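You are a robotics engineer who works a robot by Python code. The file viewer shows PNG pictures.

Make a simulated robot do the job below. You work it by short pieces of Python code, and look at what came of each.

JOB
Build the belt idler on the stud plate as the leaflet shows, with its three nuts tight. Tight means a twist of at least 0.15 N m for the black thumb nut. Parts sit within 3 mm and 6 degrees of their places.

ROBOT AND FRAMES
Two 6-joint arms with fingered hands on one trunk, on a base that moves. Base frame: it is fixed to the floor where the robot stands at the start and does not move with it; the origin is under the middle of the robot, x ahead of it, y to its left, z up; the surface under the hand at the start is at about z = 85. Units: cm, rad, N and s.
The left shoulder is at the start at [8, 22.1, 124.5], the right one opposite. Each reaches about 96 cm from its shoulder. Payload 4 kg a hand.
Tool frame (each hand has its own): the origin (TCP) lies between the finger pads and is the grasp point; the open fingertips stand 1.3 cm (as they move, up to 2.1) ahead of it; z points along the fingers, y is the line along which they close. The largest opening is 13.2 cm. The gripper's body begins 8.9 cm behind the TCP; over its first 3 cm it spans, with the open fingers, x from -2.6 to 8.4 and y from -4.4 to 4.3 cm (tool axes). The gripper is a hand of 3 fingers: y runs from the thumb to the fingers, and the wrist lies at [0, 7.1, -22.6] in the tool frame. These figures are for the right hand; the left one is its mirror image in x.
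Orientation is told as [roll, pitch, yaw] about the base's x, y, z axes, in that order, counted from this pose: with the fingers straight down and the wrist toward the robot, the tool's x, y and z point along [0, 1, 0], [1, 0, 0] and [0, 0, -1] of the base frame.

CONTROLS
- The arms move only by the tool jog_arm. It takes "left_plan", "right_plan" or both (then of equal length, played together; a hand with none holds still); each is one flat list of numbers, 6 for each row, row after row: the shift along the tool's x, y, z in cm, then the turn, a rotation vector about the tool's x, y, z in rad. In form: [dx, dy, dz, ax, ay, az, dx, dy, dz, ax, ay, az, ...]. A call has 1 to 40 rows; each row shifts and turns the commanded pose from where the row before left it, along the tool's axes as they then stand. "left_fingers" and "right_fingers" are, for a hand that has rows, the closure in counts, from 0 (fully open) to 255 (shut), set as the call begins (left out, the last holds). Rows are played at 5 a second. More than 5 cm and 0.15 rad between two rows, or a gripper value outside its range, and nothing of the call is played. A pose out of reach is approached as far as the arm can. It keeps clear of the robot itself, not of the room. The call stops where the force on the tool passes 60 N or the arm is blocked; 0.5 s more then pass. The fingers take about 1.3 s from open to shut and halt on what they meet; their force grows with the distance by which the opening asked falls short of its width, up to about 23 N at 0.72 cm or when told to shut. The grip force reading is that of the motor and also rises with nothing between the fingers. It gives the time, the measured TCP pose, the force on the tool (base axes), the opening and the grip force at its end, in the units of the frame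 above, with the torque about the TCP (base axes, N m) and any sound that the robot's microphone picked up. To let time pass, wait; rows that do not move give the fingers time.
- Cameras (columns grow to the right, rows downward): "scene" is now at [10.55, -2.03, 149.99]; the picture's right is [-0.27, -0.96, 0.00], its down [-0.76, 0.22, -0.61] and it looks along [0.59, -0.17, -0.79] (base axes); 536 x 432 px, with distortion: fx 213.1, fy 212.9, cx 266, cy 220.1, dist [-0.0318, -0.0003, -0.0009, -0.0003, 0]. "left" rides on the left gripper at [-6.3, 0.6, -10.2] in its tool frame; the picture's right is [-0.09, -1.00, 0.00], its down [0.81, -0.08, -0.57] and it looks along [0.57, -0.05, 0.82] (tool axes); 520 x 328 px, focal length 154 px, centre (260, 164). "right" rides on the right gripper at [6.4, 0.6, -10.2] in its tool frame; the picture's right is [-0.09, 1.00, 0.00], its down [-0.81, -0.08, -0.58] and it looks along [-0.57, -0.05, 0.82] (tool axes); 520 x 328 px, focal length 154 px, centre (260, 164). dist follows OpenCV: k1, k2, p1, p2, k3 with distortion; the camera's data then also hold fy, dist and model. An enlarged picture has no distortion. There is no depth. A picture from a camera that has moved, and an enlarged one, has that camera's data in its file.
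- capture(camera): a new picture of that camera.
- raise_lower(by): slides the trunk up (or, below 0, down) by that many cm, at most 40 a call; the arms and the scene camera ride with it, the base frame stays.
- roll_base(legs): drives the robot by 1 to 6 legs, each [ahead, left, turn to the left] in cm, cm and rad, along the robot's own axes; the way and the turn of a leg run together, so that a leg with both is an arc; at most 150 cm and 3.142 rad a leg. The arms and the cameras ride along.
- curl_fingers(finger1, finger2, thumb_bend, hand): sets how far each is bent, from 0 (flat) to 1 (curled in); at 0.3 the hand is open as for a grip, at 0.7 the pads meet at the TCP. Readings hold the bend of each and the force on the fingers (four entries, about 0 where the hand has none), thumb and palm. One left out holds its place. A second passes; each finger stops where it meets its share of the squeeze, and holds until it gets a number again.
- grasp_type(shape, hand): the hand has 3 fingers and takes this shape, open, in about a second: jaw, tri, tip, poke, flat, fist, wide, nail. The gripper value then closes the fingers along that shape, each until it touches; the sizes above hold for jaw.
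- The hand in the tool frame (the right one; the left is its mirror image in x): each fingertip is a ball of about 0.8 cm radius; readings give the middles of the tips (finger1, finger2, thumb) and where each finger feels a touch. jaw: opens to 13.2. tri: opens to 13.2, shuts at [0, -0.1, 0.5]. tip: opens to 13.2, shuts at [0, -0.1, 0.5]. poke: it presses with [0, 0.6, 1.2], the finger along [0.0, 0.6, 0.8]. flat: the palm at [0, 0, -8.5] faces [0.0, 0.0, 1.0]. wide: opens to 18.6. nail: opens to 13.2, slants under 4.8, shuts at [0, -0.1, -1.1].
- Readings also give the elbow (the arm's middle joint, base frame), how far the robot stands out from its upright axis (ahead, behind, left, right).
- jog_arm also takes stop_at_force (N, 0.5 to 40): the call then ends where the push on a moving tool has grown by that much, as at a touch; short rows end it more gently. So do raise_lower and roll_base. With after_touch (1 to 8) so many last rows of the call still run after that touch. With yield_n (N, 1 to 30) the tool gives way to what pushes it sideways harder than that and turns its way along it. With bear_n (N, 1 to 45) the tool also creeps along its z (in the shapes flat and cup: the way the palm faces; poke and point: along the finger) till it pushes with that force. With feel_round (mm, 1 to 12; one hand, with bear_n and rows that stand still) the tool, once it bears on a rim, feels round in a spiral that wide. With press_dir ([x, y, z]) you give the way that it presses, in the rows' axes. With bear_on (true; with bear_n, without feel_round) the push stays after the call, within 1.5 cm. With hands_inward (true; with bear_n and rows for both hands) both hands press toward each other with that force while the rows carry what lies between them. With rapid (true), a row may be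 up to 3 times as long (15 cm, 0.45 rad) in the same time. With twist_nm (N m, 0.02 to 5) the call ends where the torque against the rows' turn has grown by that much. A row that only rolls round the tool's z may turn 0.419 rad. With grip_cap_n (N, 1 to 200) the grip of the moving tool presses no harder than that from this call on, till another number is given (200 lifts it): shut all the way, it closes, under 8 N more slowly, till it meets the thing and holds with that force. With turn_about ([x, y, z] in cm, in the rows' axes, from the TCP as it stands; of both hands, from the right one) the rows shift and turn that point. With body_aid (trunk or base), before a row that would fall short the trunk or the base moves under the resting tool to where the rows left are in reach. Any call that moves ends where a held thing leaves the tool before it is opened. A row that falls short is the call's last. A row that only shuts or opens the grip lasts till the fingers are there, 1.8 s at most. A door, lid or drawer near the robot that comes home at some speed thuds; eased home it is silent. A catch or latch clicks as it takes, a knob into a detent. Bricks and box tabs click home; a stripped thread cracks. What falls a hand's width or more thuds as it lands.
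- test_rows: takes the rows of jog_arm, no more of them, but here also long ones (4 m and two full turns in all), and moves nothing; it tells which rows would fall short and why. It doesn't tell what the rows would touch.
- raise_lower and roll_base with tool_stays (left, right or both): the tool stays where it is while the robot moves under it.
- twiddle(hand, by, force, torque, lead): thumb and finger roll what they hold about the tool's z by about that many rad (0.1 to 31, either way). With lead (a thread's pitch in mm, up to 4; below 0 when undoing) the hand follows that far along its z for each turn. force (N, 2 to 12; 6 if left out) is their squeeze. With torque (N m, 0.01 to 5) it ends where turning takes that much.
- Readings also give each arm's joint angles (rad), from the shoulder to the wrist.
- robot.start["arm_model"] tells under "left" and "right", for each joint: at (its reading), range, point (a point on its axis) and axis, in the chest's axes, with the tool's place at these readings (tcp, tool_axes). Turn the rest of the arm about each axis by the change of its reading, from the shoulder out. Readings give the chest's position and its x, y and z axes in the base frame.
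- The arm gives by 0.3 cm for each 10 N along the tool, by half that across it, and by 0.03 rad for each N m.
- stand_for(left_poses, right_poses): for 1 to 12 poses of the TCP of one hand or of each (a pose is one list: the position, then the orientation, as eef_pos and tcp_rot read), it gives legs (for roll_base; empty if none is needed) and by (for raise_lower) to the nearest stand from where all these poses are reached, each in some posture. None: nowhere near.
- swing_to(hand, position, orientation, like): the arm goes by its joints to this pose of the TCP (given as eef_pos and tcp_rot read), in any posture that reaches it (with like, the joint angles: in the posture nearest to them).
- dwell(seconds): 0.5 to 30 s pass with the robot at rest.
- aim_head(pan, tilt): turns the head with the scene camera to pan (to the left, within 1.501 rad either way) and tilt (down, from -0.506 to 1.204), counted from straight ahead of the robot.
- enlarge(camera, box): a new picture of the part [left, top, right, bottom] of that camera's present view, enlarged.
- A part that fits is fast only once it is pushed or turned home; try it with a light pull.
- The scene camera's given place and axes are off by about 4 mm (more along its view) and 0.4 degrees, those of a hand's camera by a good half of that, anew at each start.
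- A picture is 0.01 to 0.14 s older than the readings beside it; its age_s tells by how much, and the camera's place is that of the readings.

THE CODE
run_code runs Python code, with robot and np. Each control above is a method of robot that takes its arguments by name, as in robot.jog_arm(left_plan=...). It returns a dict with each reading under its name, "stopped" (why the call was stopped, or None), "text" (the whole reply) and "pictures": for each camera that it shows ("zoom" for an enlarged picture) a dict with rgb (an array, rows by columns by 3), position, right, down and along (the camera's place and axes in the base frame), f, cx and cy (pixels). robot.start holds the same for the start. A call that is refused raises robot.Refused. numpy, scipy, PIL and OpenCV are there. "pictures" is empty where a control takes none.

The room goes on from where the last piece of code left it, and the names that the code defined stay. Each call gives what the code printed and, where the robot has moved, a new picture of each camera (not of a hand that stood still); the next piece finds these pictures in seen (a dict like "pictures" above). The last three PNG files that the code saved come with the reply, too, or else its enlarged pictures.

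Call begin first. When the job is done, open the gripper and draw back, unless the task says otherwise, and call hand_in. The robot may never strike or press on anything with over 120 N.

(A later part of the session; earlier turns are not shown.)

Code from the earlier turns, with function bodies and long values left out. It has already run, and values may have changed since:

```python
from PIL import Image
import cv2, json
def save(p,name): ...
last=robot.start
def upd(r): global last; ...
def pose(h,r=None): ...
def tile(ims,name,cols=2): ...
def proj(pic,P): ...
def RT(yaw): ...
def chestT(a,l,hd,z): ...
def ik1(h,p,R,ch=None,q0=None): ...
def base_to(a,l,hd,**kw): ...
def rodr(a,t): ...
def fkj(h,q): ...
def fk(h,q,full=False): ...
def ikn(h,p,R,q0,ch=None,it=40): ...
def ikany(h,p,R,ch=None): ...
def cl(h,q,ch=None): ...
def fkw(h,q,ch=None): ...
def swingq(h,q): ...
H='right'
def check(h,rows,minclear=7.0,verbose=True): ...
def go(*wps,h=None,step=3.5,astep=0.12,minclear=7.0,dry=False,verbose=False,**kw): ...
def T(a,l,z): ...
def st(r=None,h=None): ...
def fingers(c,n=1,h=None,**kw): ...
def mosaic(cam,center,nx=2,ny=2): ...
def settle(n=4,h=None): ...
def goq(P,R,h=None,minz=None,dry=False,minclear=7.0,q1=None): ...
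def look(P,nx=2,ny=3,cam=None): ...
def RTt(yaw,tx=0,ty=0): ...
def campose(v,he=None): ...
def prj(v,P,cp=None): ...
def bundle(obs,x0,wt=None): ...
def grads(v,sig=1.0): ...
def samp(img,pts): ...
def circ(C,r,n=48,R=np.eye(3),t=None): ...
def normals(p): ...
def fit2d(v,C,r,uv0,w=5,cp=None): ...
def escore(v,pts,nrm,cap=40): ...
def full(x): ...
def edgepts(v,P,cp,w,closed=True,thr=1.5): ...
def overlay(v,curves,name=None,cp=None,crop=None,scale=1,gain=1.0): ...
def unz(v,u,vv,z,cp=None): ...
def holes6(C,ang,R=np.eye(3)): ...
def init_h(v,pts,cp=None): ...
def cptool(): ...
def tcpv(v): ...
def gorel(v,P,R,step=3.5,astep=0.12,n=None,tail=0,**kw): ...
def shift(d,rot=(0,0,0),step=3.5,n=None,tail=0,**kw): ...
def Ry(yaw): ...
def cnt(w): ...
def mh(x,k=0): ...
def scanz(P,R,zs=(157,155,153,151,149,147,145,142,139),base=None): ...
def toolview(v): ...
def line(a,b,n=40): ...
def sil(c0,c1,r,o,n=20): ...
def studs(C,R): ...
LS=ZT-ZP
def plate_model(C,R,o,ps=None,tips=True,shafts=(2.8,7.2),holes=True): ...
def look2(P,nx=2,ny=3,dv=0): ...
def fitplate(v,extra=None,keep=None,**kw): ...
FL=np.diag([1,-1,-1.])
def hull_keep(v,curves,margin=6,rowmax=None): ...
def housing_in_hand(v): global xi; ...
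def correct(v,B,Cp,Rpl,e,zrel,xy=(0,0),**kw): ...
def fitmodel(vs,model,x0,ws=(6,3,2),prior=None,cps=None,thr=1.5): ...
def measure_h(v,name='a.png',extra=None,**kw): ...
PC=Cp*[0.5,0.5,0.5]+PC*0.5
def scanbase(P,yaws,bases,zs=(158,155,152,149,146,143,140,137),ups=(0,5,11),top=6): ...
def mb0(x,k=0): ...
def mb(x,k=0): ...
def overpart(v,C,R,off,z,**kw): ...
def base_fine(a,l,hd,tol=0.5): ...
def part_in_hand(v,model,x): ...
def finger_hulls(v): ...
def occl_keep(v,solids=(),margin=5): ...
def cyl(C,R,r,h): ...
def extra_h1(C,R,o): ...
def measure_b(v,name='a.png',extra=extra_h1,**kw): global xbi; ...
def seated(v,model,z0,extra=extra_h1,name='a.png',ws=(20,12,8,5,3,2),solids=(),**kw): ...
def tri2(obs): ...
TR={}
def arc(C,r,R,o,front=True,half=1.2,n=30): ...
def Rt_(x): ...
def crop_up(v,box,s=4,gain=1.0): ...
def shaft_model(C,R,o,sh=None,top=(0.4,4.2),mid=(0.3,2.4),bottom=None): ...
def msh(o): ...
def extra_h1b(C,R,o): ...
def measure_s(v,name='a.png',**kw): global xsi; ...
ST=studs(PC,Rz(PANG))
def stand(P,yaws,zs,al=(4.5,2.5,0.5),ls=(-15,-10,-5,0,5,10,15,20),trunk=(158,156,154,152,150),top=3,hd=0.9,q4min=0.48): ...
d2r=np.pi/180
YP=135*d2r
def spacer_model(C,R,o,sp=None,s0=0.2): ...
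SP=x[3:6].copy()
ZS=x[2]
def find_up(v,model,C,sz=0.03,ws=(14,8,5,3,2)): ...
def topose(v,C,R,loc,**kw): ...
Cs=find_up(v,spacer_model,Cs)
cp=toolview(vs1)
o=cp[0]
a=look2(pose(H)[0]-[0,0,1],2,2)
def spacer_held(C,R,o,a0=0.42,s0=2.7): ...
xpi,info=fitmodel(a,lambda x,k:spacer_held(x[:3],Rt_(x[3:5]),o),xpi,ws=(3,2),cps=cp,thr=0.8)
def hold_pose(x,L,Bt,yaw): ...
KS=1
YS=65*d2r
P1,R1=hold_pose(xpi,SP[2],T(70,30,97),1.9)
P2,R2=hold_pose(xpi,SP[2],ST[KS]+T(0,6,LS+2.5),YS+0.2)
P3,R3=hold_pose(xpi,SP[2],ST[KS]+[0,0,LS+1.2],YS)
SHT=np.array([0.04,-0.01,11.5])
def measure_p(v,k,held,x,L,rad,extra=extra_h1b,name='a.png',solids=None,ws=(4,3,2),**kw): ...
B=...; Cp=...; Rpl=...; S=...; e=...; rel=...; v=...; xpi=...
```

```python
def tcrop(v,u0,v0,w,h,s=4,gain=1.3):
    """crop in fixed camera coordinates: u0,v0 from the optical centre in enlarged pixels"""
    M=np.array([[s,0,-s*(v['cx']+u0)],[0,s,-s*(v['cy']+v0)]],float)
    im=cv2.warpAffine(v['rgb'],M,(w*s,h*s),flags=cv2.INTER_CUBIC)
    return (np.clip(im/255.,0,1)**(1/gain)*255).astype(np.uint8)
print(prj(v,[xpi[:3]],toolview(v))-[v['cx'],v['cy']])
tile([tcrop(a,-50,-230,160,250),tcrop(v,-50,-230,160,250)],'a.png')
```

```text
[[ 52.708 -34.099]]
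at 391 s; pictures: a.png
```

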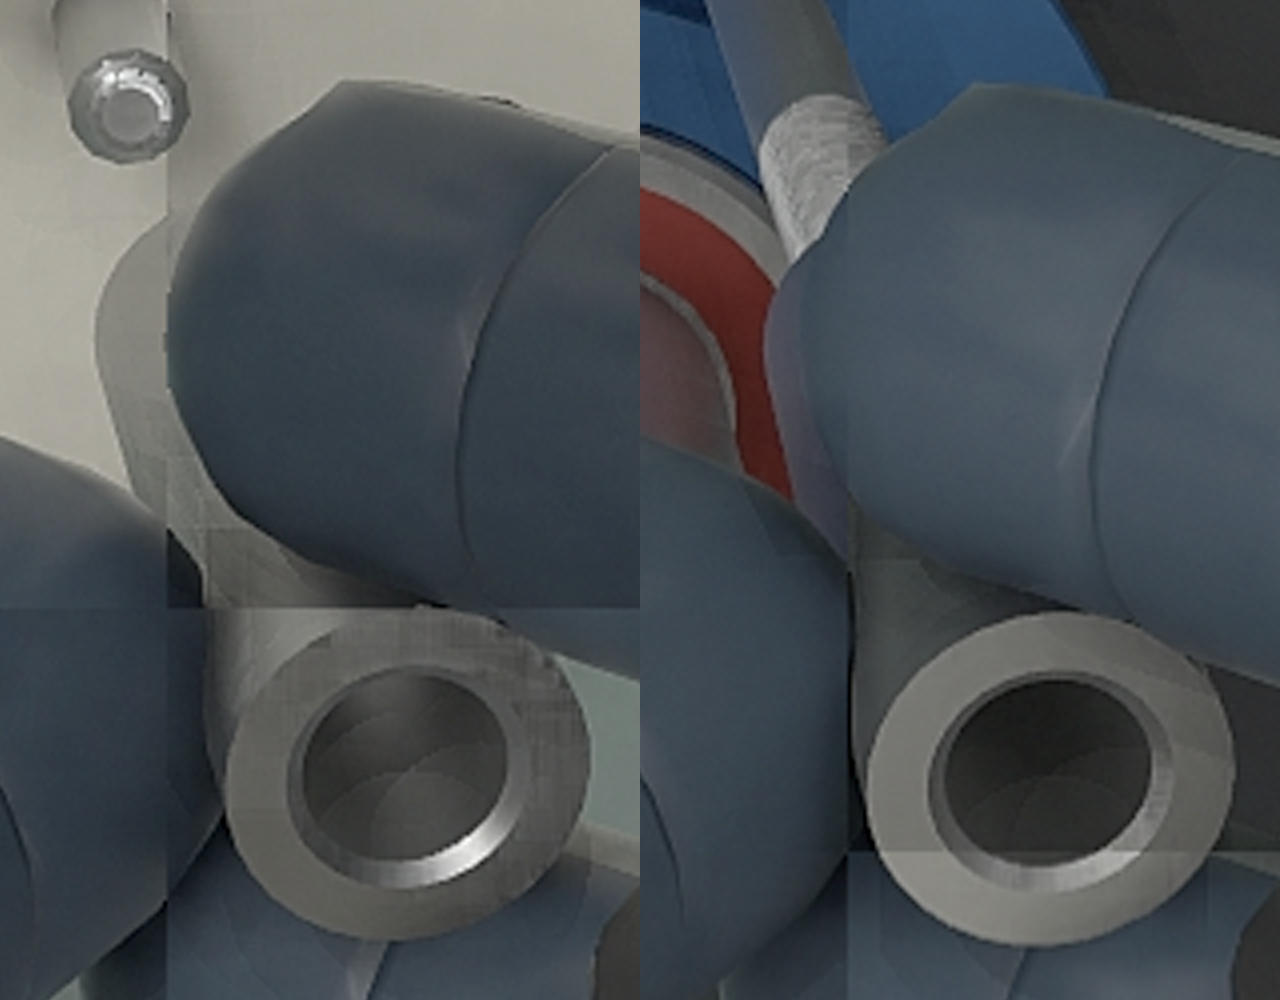

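```python
def measure_p(v,k,held,x,L,rad,extra=extra_h1b,name='a.png',solids=None,ws=(4,3,2),sig=(.05,.05,.003,.02,.02),**kw):
    cp=toolview(v); x,info=fitmodel(v,lambda x,k_:held(x[:3],Rt_(x[3:5]),cp[0]),x,ws=ws,cps=cp,thr=0.8,prior=(np.array(x),np.array(sig)))
    p,R=tcpv(v); C=p+R@FL@x[:3]; Rb=R@FL@Rt_(x[3:5])
    sol=[cyl(C,Rb,rad,L),cyl(PC+SHT*[0,0,1],np.eye(3),0.9,4.6),cyl(PC+[0,0,7.0],np.eye(3),1.1,4.5)]+(solids or [])
    Cp,Rpl,mod,xx,info2=fitplate(v,keep=occl_keep(v,sol),extra=extra,**kw)
    S=studs(np.zeros(3),np.eye(3))[k] if k is not None else np.zeros(3)
    B=C-L*Rb[:,2]; rel=Rpl.T@(B-Cp); z=Rpl.T@Rb[:,2]; e=np.array([-z[1],z[0],0])
    print('hand',x,info,'plate',xx,info2); print('foot from stud axis',rel-S,'tilt',e,'| shaft in tool',((Cp+Rpl@[0,0,np.clip((p-Cp)[2],0,11)]-p)@R)[:2])
    ov=overlay(v,mod+held(C,Rb,campose(v)[0]),None,gain=1.3)
    o2=overlay(v,held(C,Rb,campose(v)[0]),None,crop=45,scale=3,gain=1.3)
    out=np.zeros((max(ov.shape[0],o2.shape[0]),ov.shape[1]+o2.shape[1],3),np.uint8); out[:ov.shape[0],:ov.shape[1]]=ov; out[:o2.shape[0],ov.shape[1]:]=o2
    if name: Image.fromarray(out).save(name)
    return x,B,Cp,Rpl,rel-S,e,S
held1=lambda C,R,o:spacer_held(C,R,o,a0=0.62)
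xpi,B,Cp,Rpl,rel,e,S=measure_p(v,KS,held1,np.array([0.185,-0.73,0.51,0.11,0.095]),SP[2],0.6,shafts=(4,7.2),ws=(3,2))
```

```text
hand [ 0.171 -0.731  0.51   0.111  0.103] {'med': 0.21, 'inl': 0.98, 'n': 121} plate [-0.025  0.002  0.004  0.     0.     0.003] {'med': 0.26, 'inl': 0.91, 'n': 316}
foot from stud axis [-0.074  0.15   9.167] tilt [0.015 0.015 0.   ] | shaft in tool [-2.727 -0.847]
at 391 s; pictures: a.png
```

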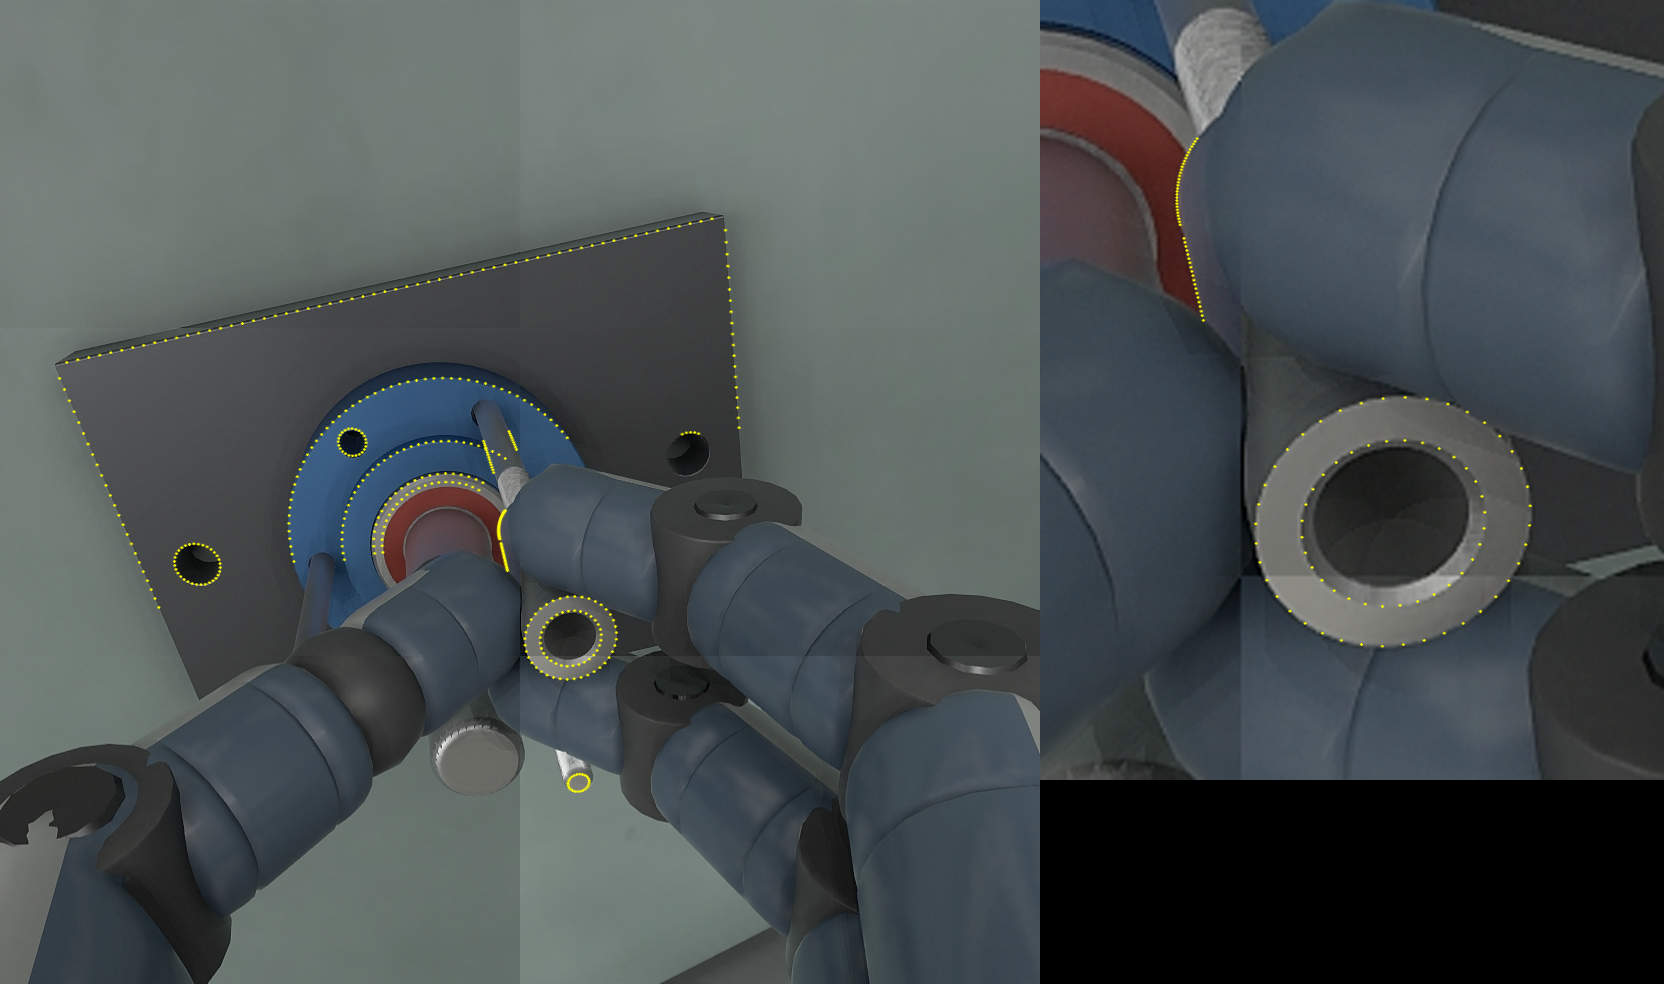

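```python
r=correct(v,B,Cp,Rpl,e*0,LS+0.12,xy=S[:2]+rel[:2]*0.15,n=3,tail=1); st()
v=look2(pose(H)[0],2,3,-22); xpi,B,Cp,Rpl,rel,e,S=measure_p(v,KS,held1,xpi,SP[2],0.6,shafts=(4,7.2),ws=(3,2))
if np.hypot(*rel[:2])<0.13:
    r=correct(v,B,Cp,Rpl,e*0,LS-1.0,xy=S[:2]+rel[:2]*0.3,step=0.08,stop_at_force=2); st()
    v=look2(pose(H)[0],2,3,-22); xpi,B,Cp,Rpl,rel,e,S=measure_p(v,KS,held1,xpi,SP[2],0.6,shafts=(4,7.2),ws=(4,3,2)); st()
```

```text
t 392.1 T [76.541 -3.551 99.25 ] rp [ 0.09  -0.129] yawT 1.130 F [0.2, 0.3, 0.1] M [0.05, 0.0, -0.03] w 0.0 gf [3.6, 2.6, 0.0, 0.1, 2.7, 0.1] stop: None
hand [ 0.171 -0.73   0.511  0.111  0.103] {'med': 0.22, 'inl': 1.0, 'n': 121} plate [-0.005 -0.097  0.046  0.    -0.    -0.002] {'med': 0.26, 'inl': 0.91, 'n': 306}
foot from stud axis [-0.036  0.07   9.159] tilt [0.016 0.017 0.   ] | shaft in tool [-2.803 -0.797]
t 395.8 T [76.367 -3.47  98.19 ] rp [ 0.09  -0.129] yawT 1.130 F [-0.1, 0.1, 0.4] M [-0.01, 0.03, 0.01] w 0.0 gf [3.5, 2.6, 0.1, 0.1, 2.4, 0.0] stop: None
hand [ 0.161 -0.723  0.512  0.096  0.1  ] {'med': 0.23, 'inl': 0.99, 'n': 122} plate [-0.057  0.037  0.017  0.001 -0.    -0.001] {'med': 0.28, 'inl': 0.91, 'n': 267}
foot from stud axis [-0.004  0.053  8.102] tilt [0.013 0.033 0.   ] | shaft in tool [-2.719 -0.574]
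t 396.3 T [76.384 -3.456 98.2  ] rp [ 0.09  -0.129] yawT 1.130 F [0.9, 0.0, 0.3] M [0.03, -0.01, 0.02] w 0.0 gf [3.6, 2.7, 0.1, 0.0, 2.5, 0.0] stop: None
at 396 s; pictures: scene, right, a.png
```

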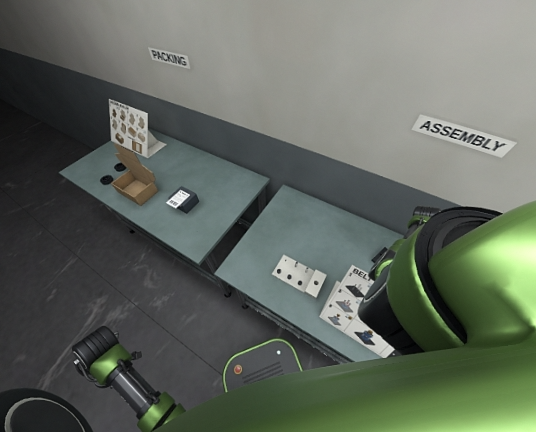

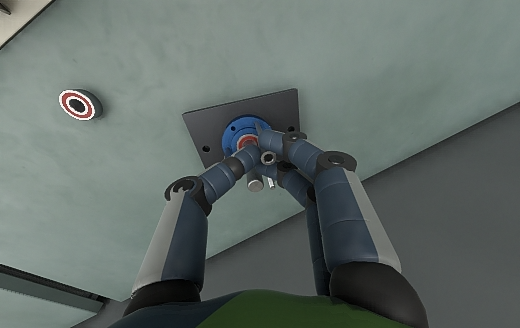

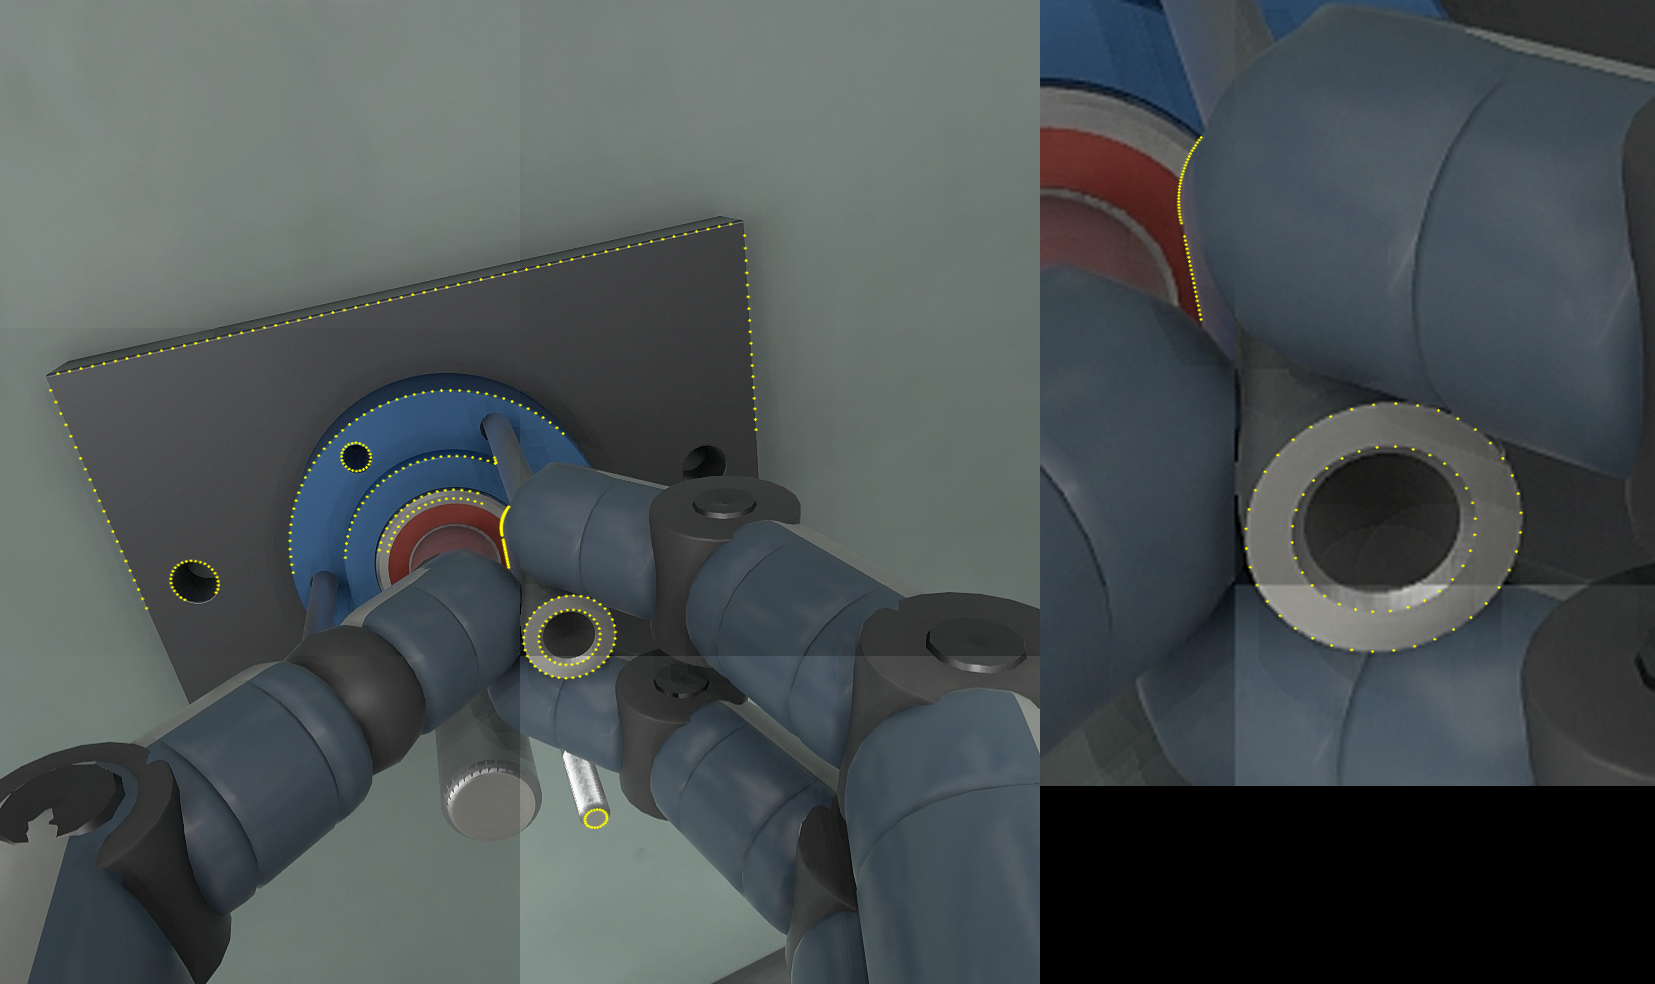

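```python
r=correct(v,B,Cp,Rpl,e*0.7+[0,0,-0.17],6.5,xy=S[:2],step=0.15,stop_at_force=2.5); st()
v=look2(pose(H)[0],2,3,-22); xpi,B,Cp,Rpl,rel,e,S=measure_p(v,KS,held1,xpi,SP[2],0.6,shafts=(4,7.2),ws=(4,3,2))
if not r['stopped']:
    r=shift([0,0,-(rel[2]-2.1)],step=0.2,stop_at_force=2.5); st(); print(r.get('right_touch'))
    v=look2(pose(H)[0],2,3,-10); save(v,'b.png')
```

```text
t 398.8 T [76.522 -3.349 96.65 ] rp [ 0.1   -0.114] yawT 1.296 F [0.3, -1.2, -0.1] M [0.0, 0.01, -0.03] w 0.0 gf [2.7, 2.5, 0.0, 0.0, 2.7, 0.0] stop: None
hand [ 0.164 -0.758  0.513  0.107  0.083] {'med': 0.37, 'inl': 0.85, 'n': 109} plate [-0.061  0.027 -0.04   0.001 -0.    -0.001] {'med': 0.29, 'inl': 0.91, 'n': 269}
foot from stud axis [-0.07  -0.146  6.554] tilt [-0.018  0.006  0.   ] | shaft in tool [-2.503 -1.098]
t 404.4 T [76.598 -3.403 92.26 ] rp [ 0.098 -0.113] yawT 1.296 F [-0.3, -0.4, -0.5] M [-0.04, -0.01, 0.04] w 0.0 gf [2.5, 2.0, 0.0, 0.1, 2.4, 0.1] stop: None
[[0.6, 0.74, 0.2], [-0.47, 0.7, 0.1], [-0.13, 0.07, 0.47]]
at 405 s; pictures: scene, right, a.png, b.png
```

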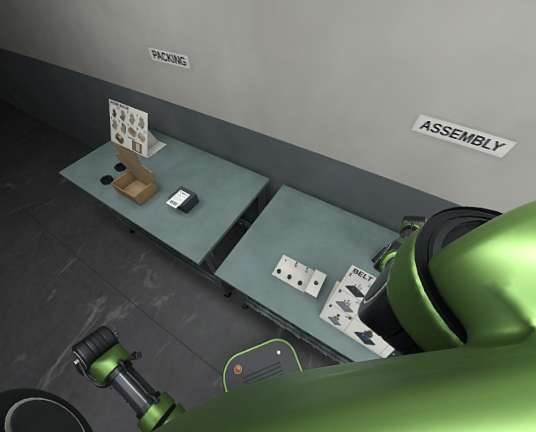

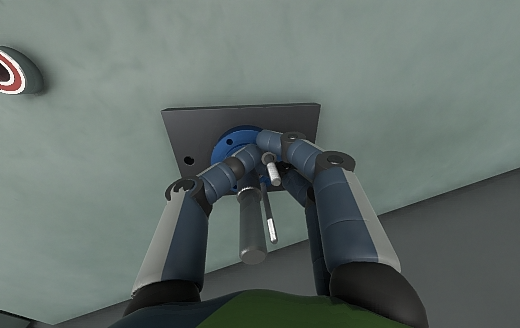

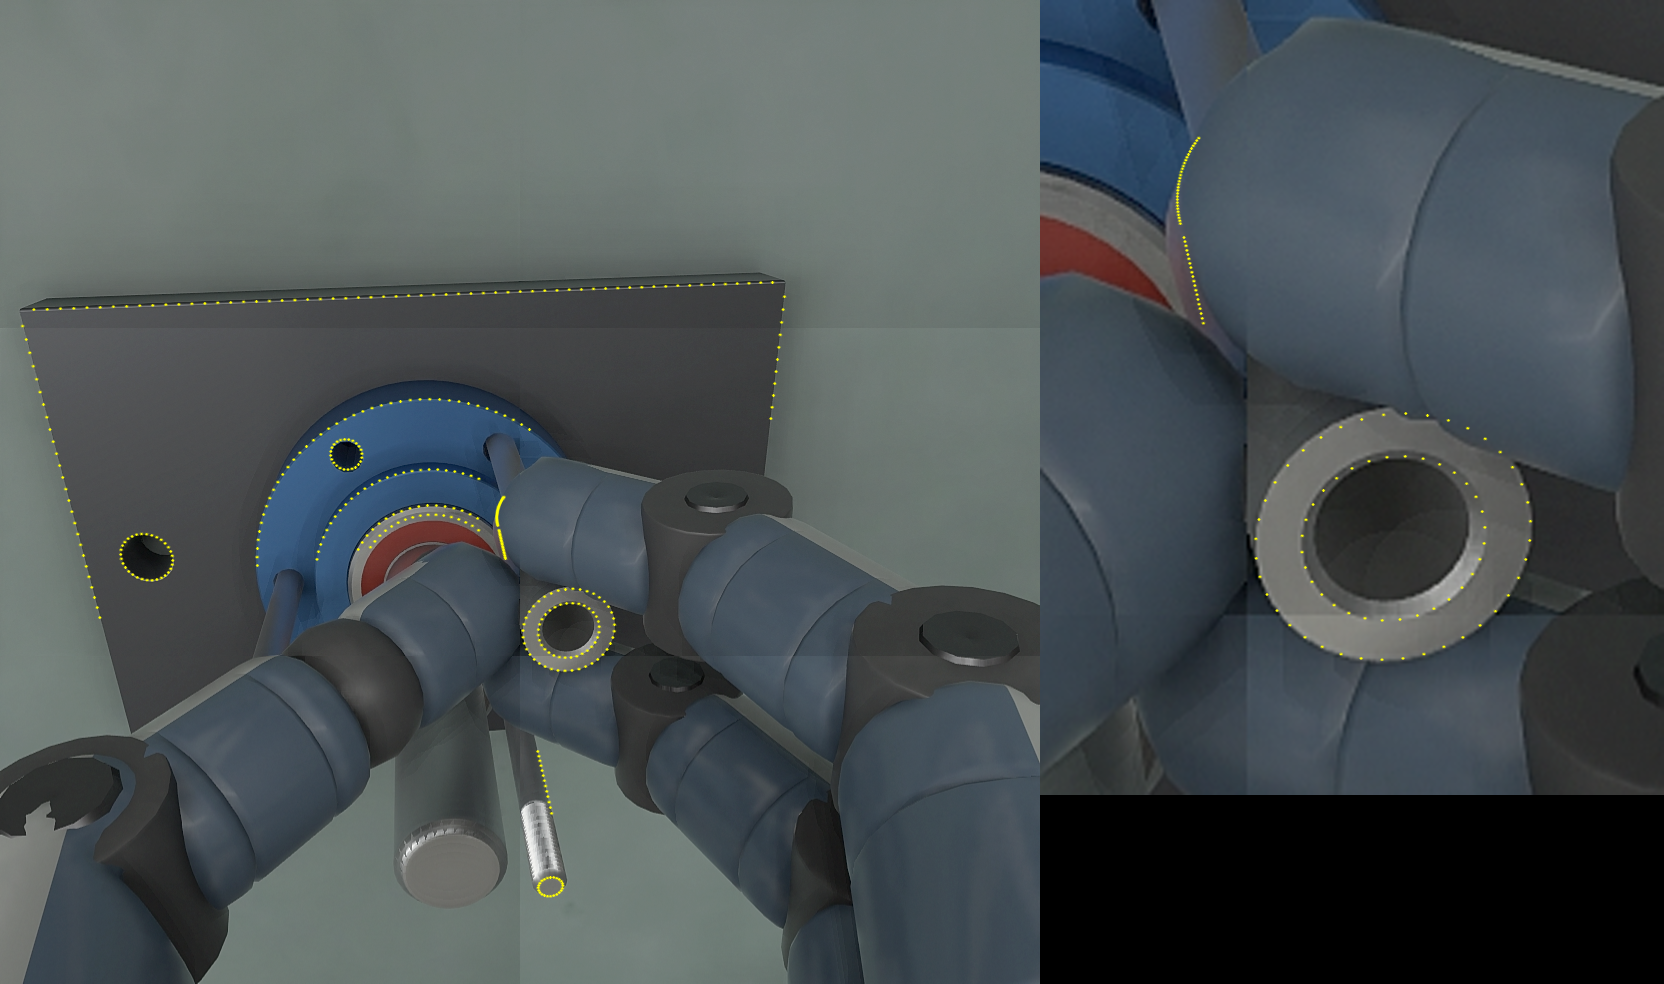

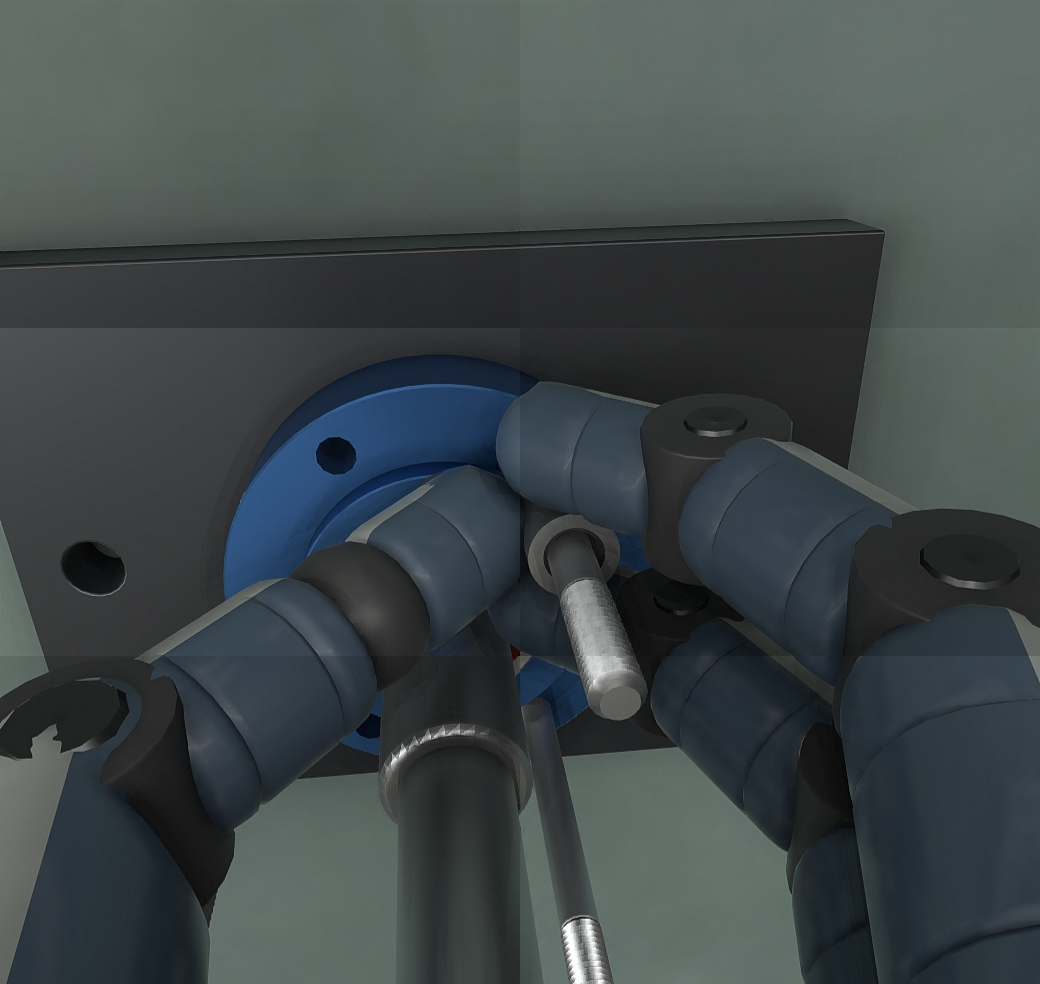

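```python
r=fingers(cnt(2.4)); st()
r=shift([0,0,9.5],step=0.6,stop_at_force=3); st()
v=look2(PC+[0,0,5],2,2); save(v,'a.png')
def to_tray(C,z=95):
    go((T(77,6,102),RT(1.6)),(T(70,36,102),RT(2.0)),([C[0],C[1],z],RT(YP)),verbose=True,right_fingers=cnt(3.0))
def pick_spacer(C,yaw=None):
    global Cs
    RG=RTt(YP if yaw is None else yaw,-0.1); Cs=np.array([C[0],C[1],ZS-0.08])
    v=look2(Cs-[0,0,1],2,2); Cs=find_up(v,spacer_model,Cs)
    topose(v,Cs,RG,(0.07,0.45,1.2),step=0.8)
    v=look2(Cs-[0,0,1],2,2); Cs=find_up(v,spacer_model,Cs)
    topose(v,Cs,RG,(0.07,0.5,-0.45),step=0.3,stop_at_force=3)
    for k in range(3):
        v=look2(Cs-[0,0,1],2,2); Cs=find_up(v,spacer_model,Cs); p,R=tcpv(v); d=R.T@(Cs-p)-[0.07,0.5,-0.45]
        if abs(d[0])<0.06 and abs(d[1])<0.12 and abs(d[2])<0.25: break
        upd(robot.jog_arm(right_plan=[float(x) for x in d*0.8]+[0]*9))
    return v
to_tray(TR['sp2']); v=pick_spacer(TR['sp2']); st()
r=fingers(249,grip_cap_n=6); r=upd(robot.dwell(seconds=1.5)); print(r['right_gripper_width'],r['right_finger forces'],r['right_fingertips'],r.get('right_touch'))
vs0=look2(Cs-[0,0,1],2,2); tile([tcrop(v,-80,-230,200,250,3),tcrop(vs0,-80,-230,200,250,3)],'b.png')
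```

```text
t 406.1 T [76.595 -3.352 92.23 ] rp [ 0.098 -0.115] yawT 1.298 F [0.8, -0.1, -0.3] M [-0.01, 0.0, 0.03] w 2.43 gf [0.0, 0.1, 0.0, 0.0, 0.0, 0.0] stop: None
t 410.5 T [ 76.336  -3.303 101.53 ] rp [ 0.098 -0.113] yawT 1.298 F [0.6, 0.3, 0.0] M [-0.03, 0.02, 0.0] w 2.42 gf [0.1, 0.0, 0.0, 0.0, 0.0, 0.0] stop: None
check True {'up': 17.2, 'fore': 10.3, 'hand': 19.7, 'fing': 19.7, 'cam': 13.8} q [ 0.036 -0.043  0.     1.651 -0.7   -1.65  -1.535]
found [53.632 35.167 89.896] {'med': 0.24, 'inl': 0.96, 'n': 156} in tool [0.018 0.096 5.104]
found [53.675 35.121 89.916] {'med': 0.24, 'inl': 0.93, 'n': 160} in tool [0.036 0.344 1.164]
found [53.589 35.174 89.861] {'med': 0.24, 'inl': 0.96, 'n': 159} in tool [ 0.136  0.598 -0.33 ]
found [53.453 35.17  89.882] {'med': 0.25, 'inl': 0.94, 'n': 160} in tool [ 0.065  0.456 -0.398]
t 421.4 T [54.058 34.83  89.39 ] rp [ 0.001 -0.104] yawT 2.355 F [-0.2, -0.3, -0.3] M [0.03, 0.01, 0.01] w 2.99 gf [0.0, 0.1, 0.0, 0.0, 0.1, 0.0] stop: None
0.35 [0.5, 0.5, 0.0, 0.0, 0.1, 0.1] [[1.19, 0.89, 0.39], [-1.18, 0.89, 0.44], [0.02, -1.05, 0.38]] [[0.53, 0.6, 0.48], [-0.54, 0.69, 0.48], None]
at 425 s; pictures: scene, right, a.png, b.png
```

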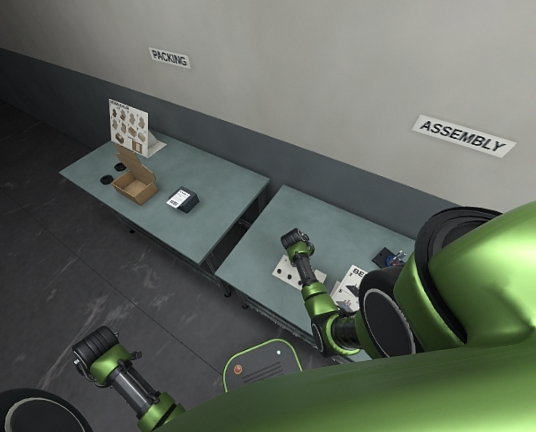

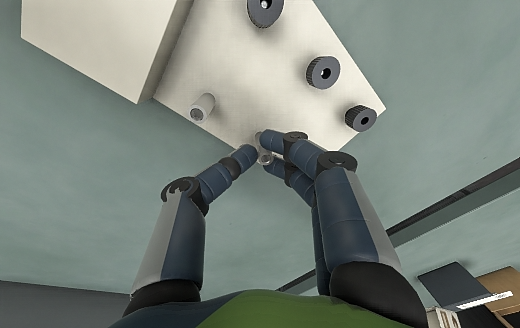

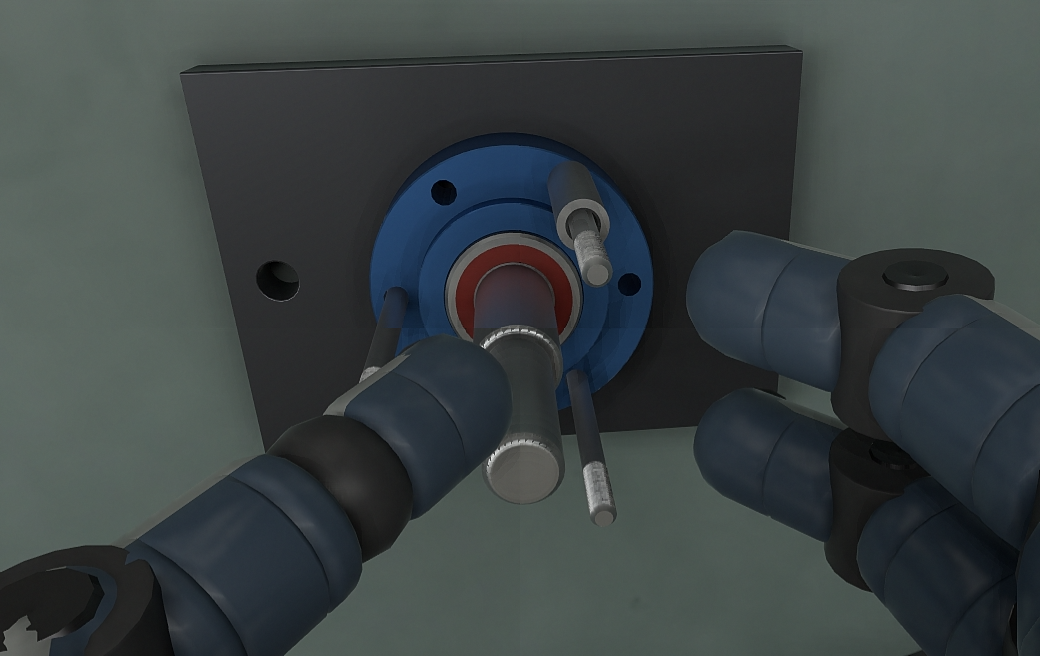

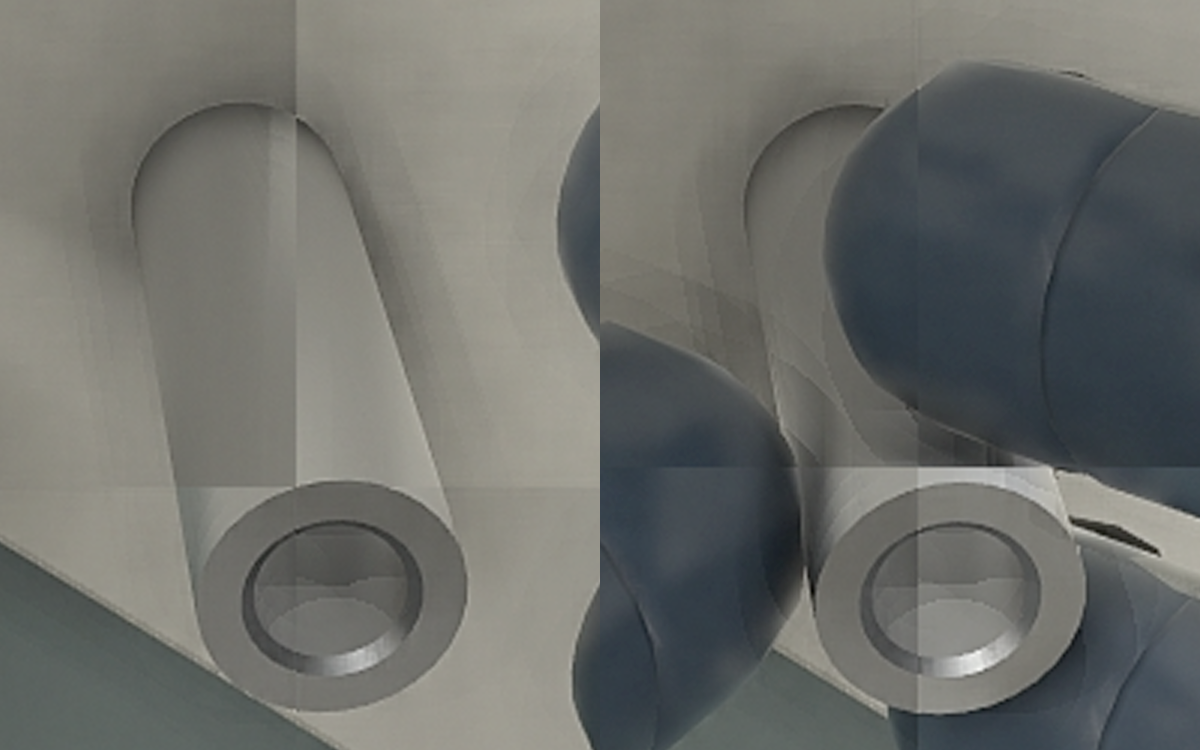

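```python
r=fingers(255,grip_cap_n=2.5); r=upd(robot.dwell(seconds=2.0)); print(r['right_gripper_width'],r['right_finger forces'],r['right_fingertips'],r.get('right_touch'))
vs0=look2(Cs-[0,0,1],2,2)
ff=last['right_finger forces']
if min(ff[0],ff[1],ff[4])>0.8:
    r=shift([0,0,3.0],step=0.2,stop_at_force=3); st(); print(r['right_fingertips'],r.get('right_touch'))
vs1=look2(pose(H)[0]-[0,0,1],2,2)
tile([tcrop(vs0,-80,-230,200,250,3),tcrop(vs1,-80,-230,200,250,3)],'b.png')
```

```text
0.22 [1.1, 1.3, 0.0, 0.1, 1.7, 0.0] [[1.11, 0.79, 0.52], [-1.19, 0.93, 0.48], [-0.06, -0.91, 0.35]] [[0.46, 0.64, 0.42], [-0.43, 0.59, 0.55], [-0.09, -0.07, 0.5]]
t 431.5 T [54.034 34.927 92.36 ] rp [-0.001 -0.104] yawT 2.355 F [0.7, -0.7, -0.9] M [0.02, -0.02, 0.01] w 0.22 gf [1.1, 1.1, 0.1, 0.0, 1.7, 0.1] stop: None
[[1.11, 0.79, 0.52], [-1.19, 0.93, 0.48], [-0.06, -0.91, 0.35]] [[0.47, 0.59, 0.5], [-0.43, 0.66, 0.52], [-0.1, -0.12, 0.35]]
at 432 s; pictures: scene, right, b.png
```

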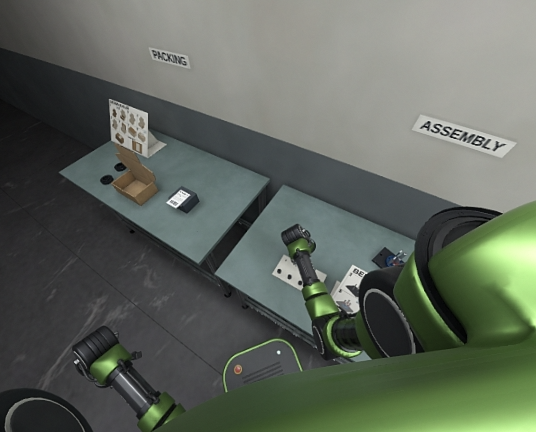

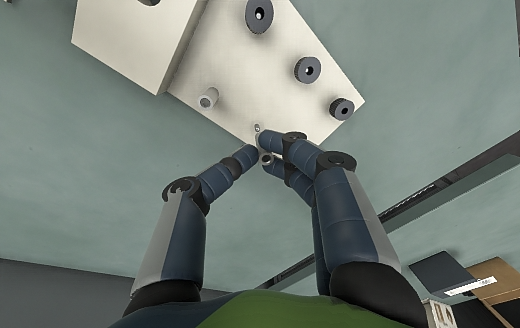

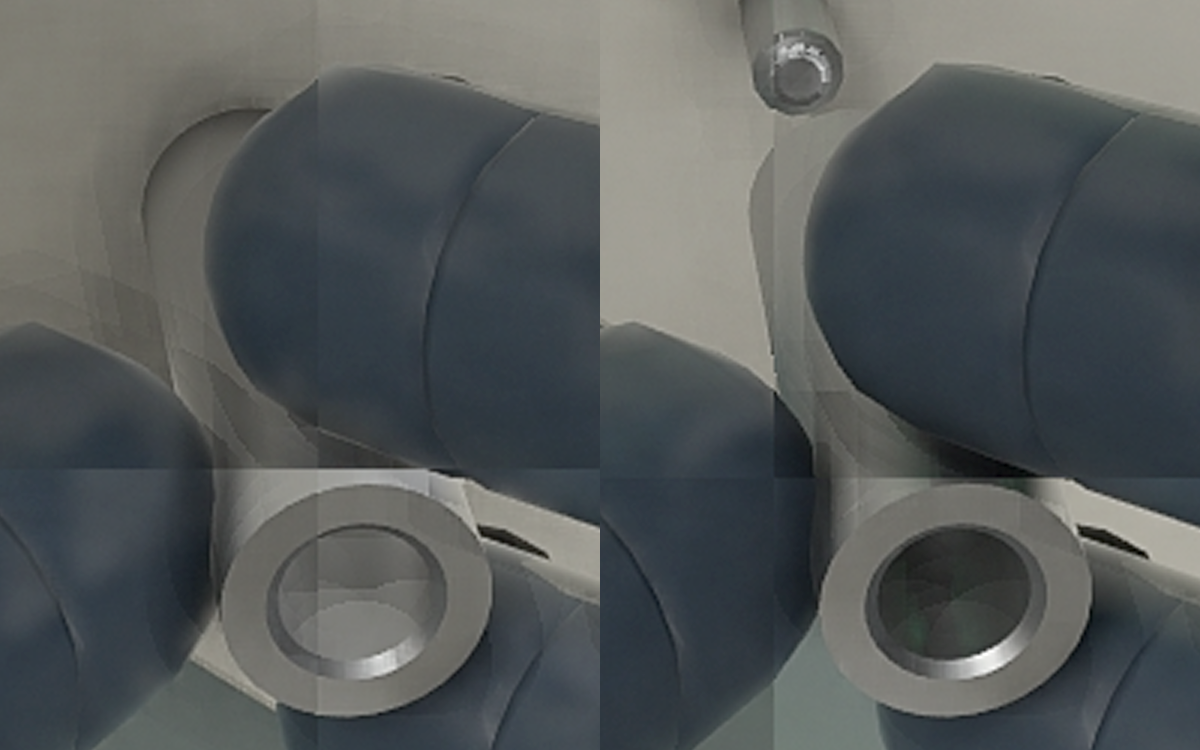

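```python
def look2(P,nx=2,ny=3,dv=0,du=0):
    upd(robot.dwell(seconds=0.5)); pic=robot.capture(camera=H)['pictures'][H]
    return mosaic(H,proj(pic,P)+[du,dv],nx,ny)
held2=lambda C,R,o:spacer_held(C,R,o,a0=0.15,s0=2.2)
def fit_held(v,held,x0,ws=(8,5,3,2),sz=0.01):
    cp=toolview(v); x0=np.array(x0,float)
    x,info=fitmodel(v,lambda x,k:held(x[:3],Rt_(x[3:5]),cp[0]),x0,ws=ws,cps=cp,thr=0.6,prior=(x0,np.array([.2,.2,sz,.05,.05]))); print('held',x,info)
    return x,overlay(v,held(x[:3],Rt_(x[3:5]),cp[0]),None,cp=cp,crop=45,scale=3,gain=1.3)
xpi,o1=fit_held(vs0,held2,[0.065,-0.55,0.41,0.11,0])
KS=0; YS=78*d2r
Pf,Rf=hold_pose(xpi,SP[2],ST[KS]+[0,0,1.9],YS)
for b in ((2.4,20,0.9),(4.3,15,0.9)): print(b); scanz(Pf,Rf,zs=(158,156,154),base=b)
shift([0,0,4],step=1)
P1,R1=hold_pose(xpi,SP[2],T(72,34,97.5),1.9)
go((P1,R1),step=2.0,verbose=True); st()
v=look2(pose(H)[0],2,3,-22,-14); xpi,o2=fit_held(v,held2,xpi,ws=(4,3,2)); tile([o1,o2],'b.png')
```

```text
held [ 0.051 -0.554  0.419  0.115  0.006] {'med': 0.23, 'inl': 0.95, 'n': 122}
(2.4, 20, 0.9)
154 [ 1.124  0.736  0.     0.542 -0.605 -1.325 -1.421] {'up': 17.6, 'fore': 13.1, 'hand': 29.0, 'fing': 29.9, 'cam': 23.9}
(4.3, 15, 0.9)
158 [ 1.045  0.668  0.     0.54  -0.606 -1.31  -1.317] {'up': 19.7, 'fore': 14.5, 'hand': 29.0, 'fing': 29.9, 'cam': 23.9}
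156 [ 1.045  0.614  0.     0.702 -0.593 -1.399 -1.38 ] {'up': 16.5, 'fore': 12.1, 'hand': 29.0, 'fing': 29.9, 'cam': 23.9}
154 [ 1.045  0.582  0.     0.819 -0.586 -1.47  -1.427] {'up': 14.0, 'fore': 10.3, 'hand': 29.0, 'fing': 29.9, 'cam': 23.9}
check True {'up': 19.9, 'fore': 15.7, 'hand': 18.9, 'fing': 18.9, 'cam': 14.0} q [ 0.402  0.409  0.     1.254 -0.583 -1.745 -1.485]
t 435.9 T [ 72.335  33.521 100.75 ] rp [ 0.006 -0.114] yawT 1.907 F [-0.5, 1.1, 0.9] M [-0.02, 0.0, 0.0] w 0.22 gf [1.0, 1.4, 0.0, 0.0, 1.5, 0.0] stop: None
held [ 0.049 -0.561  0.42   0.105  0.008] {'med': 0.23, 'inl': 0.98, 'n': 121}
at 436 s; pictures: scene, right, b.png
```

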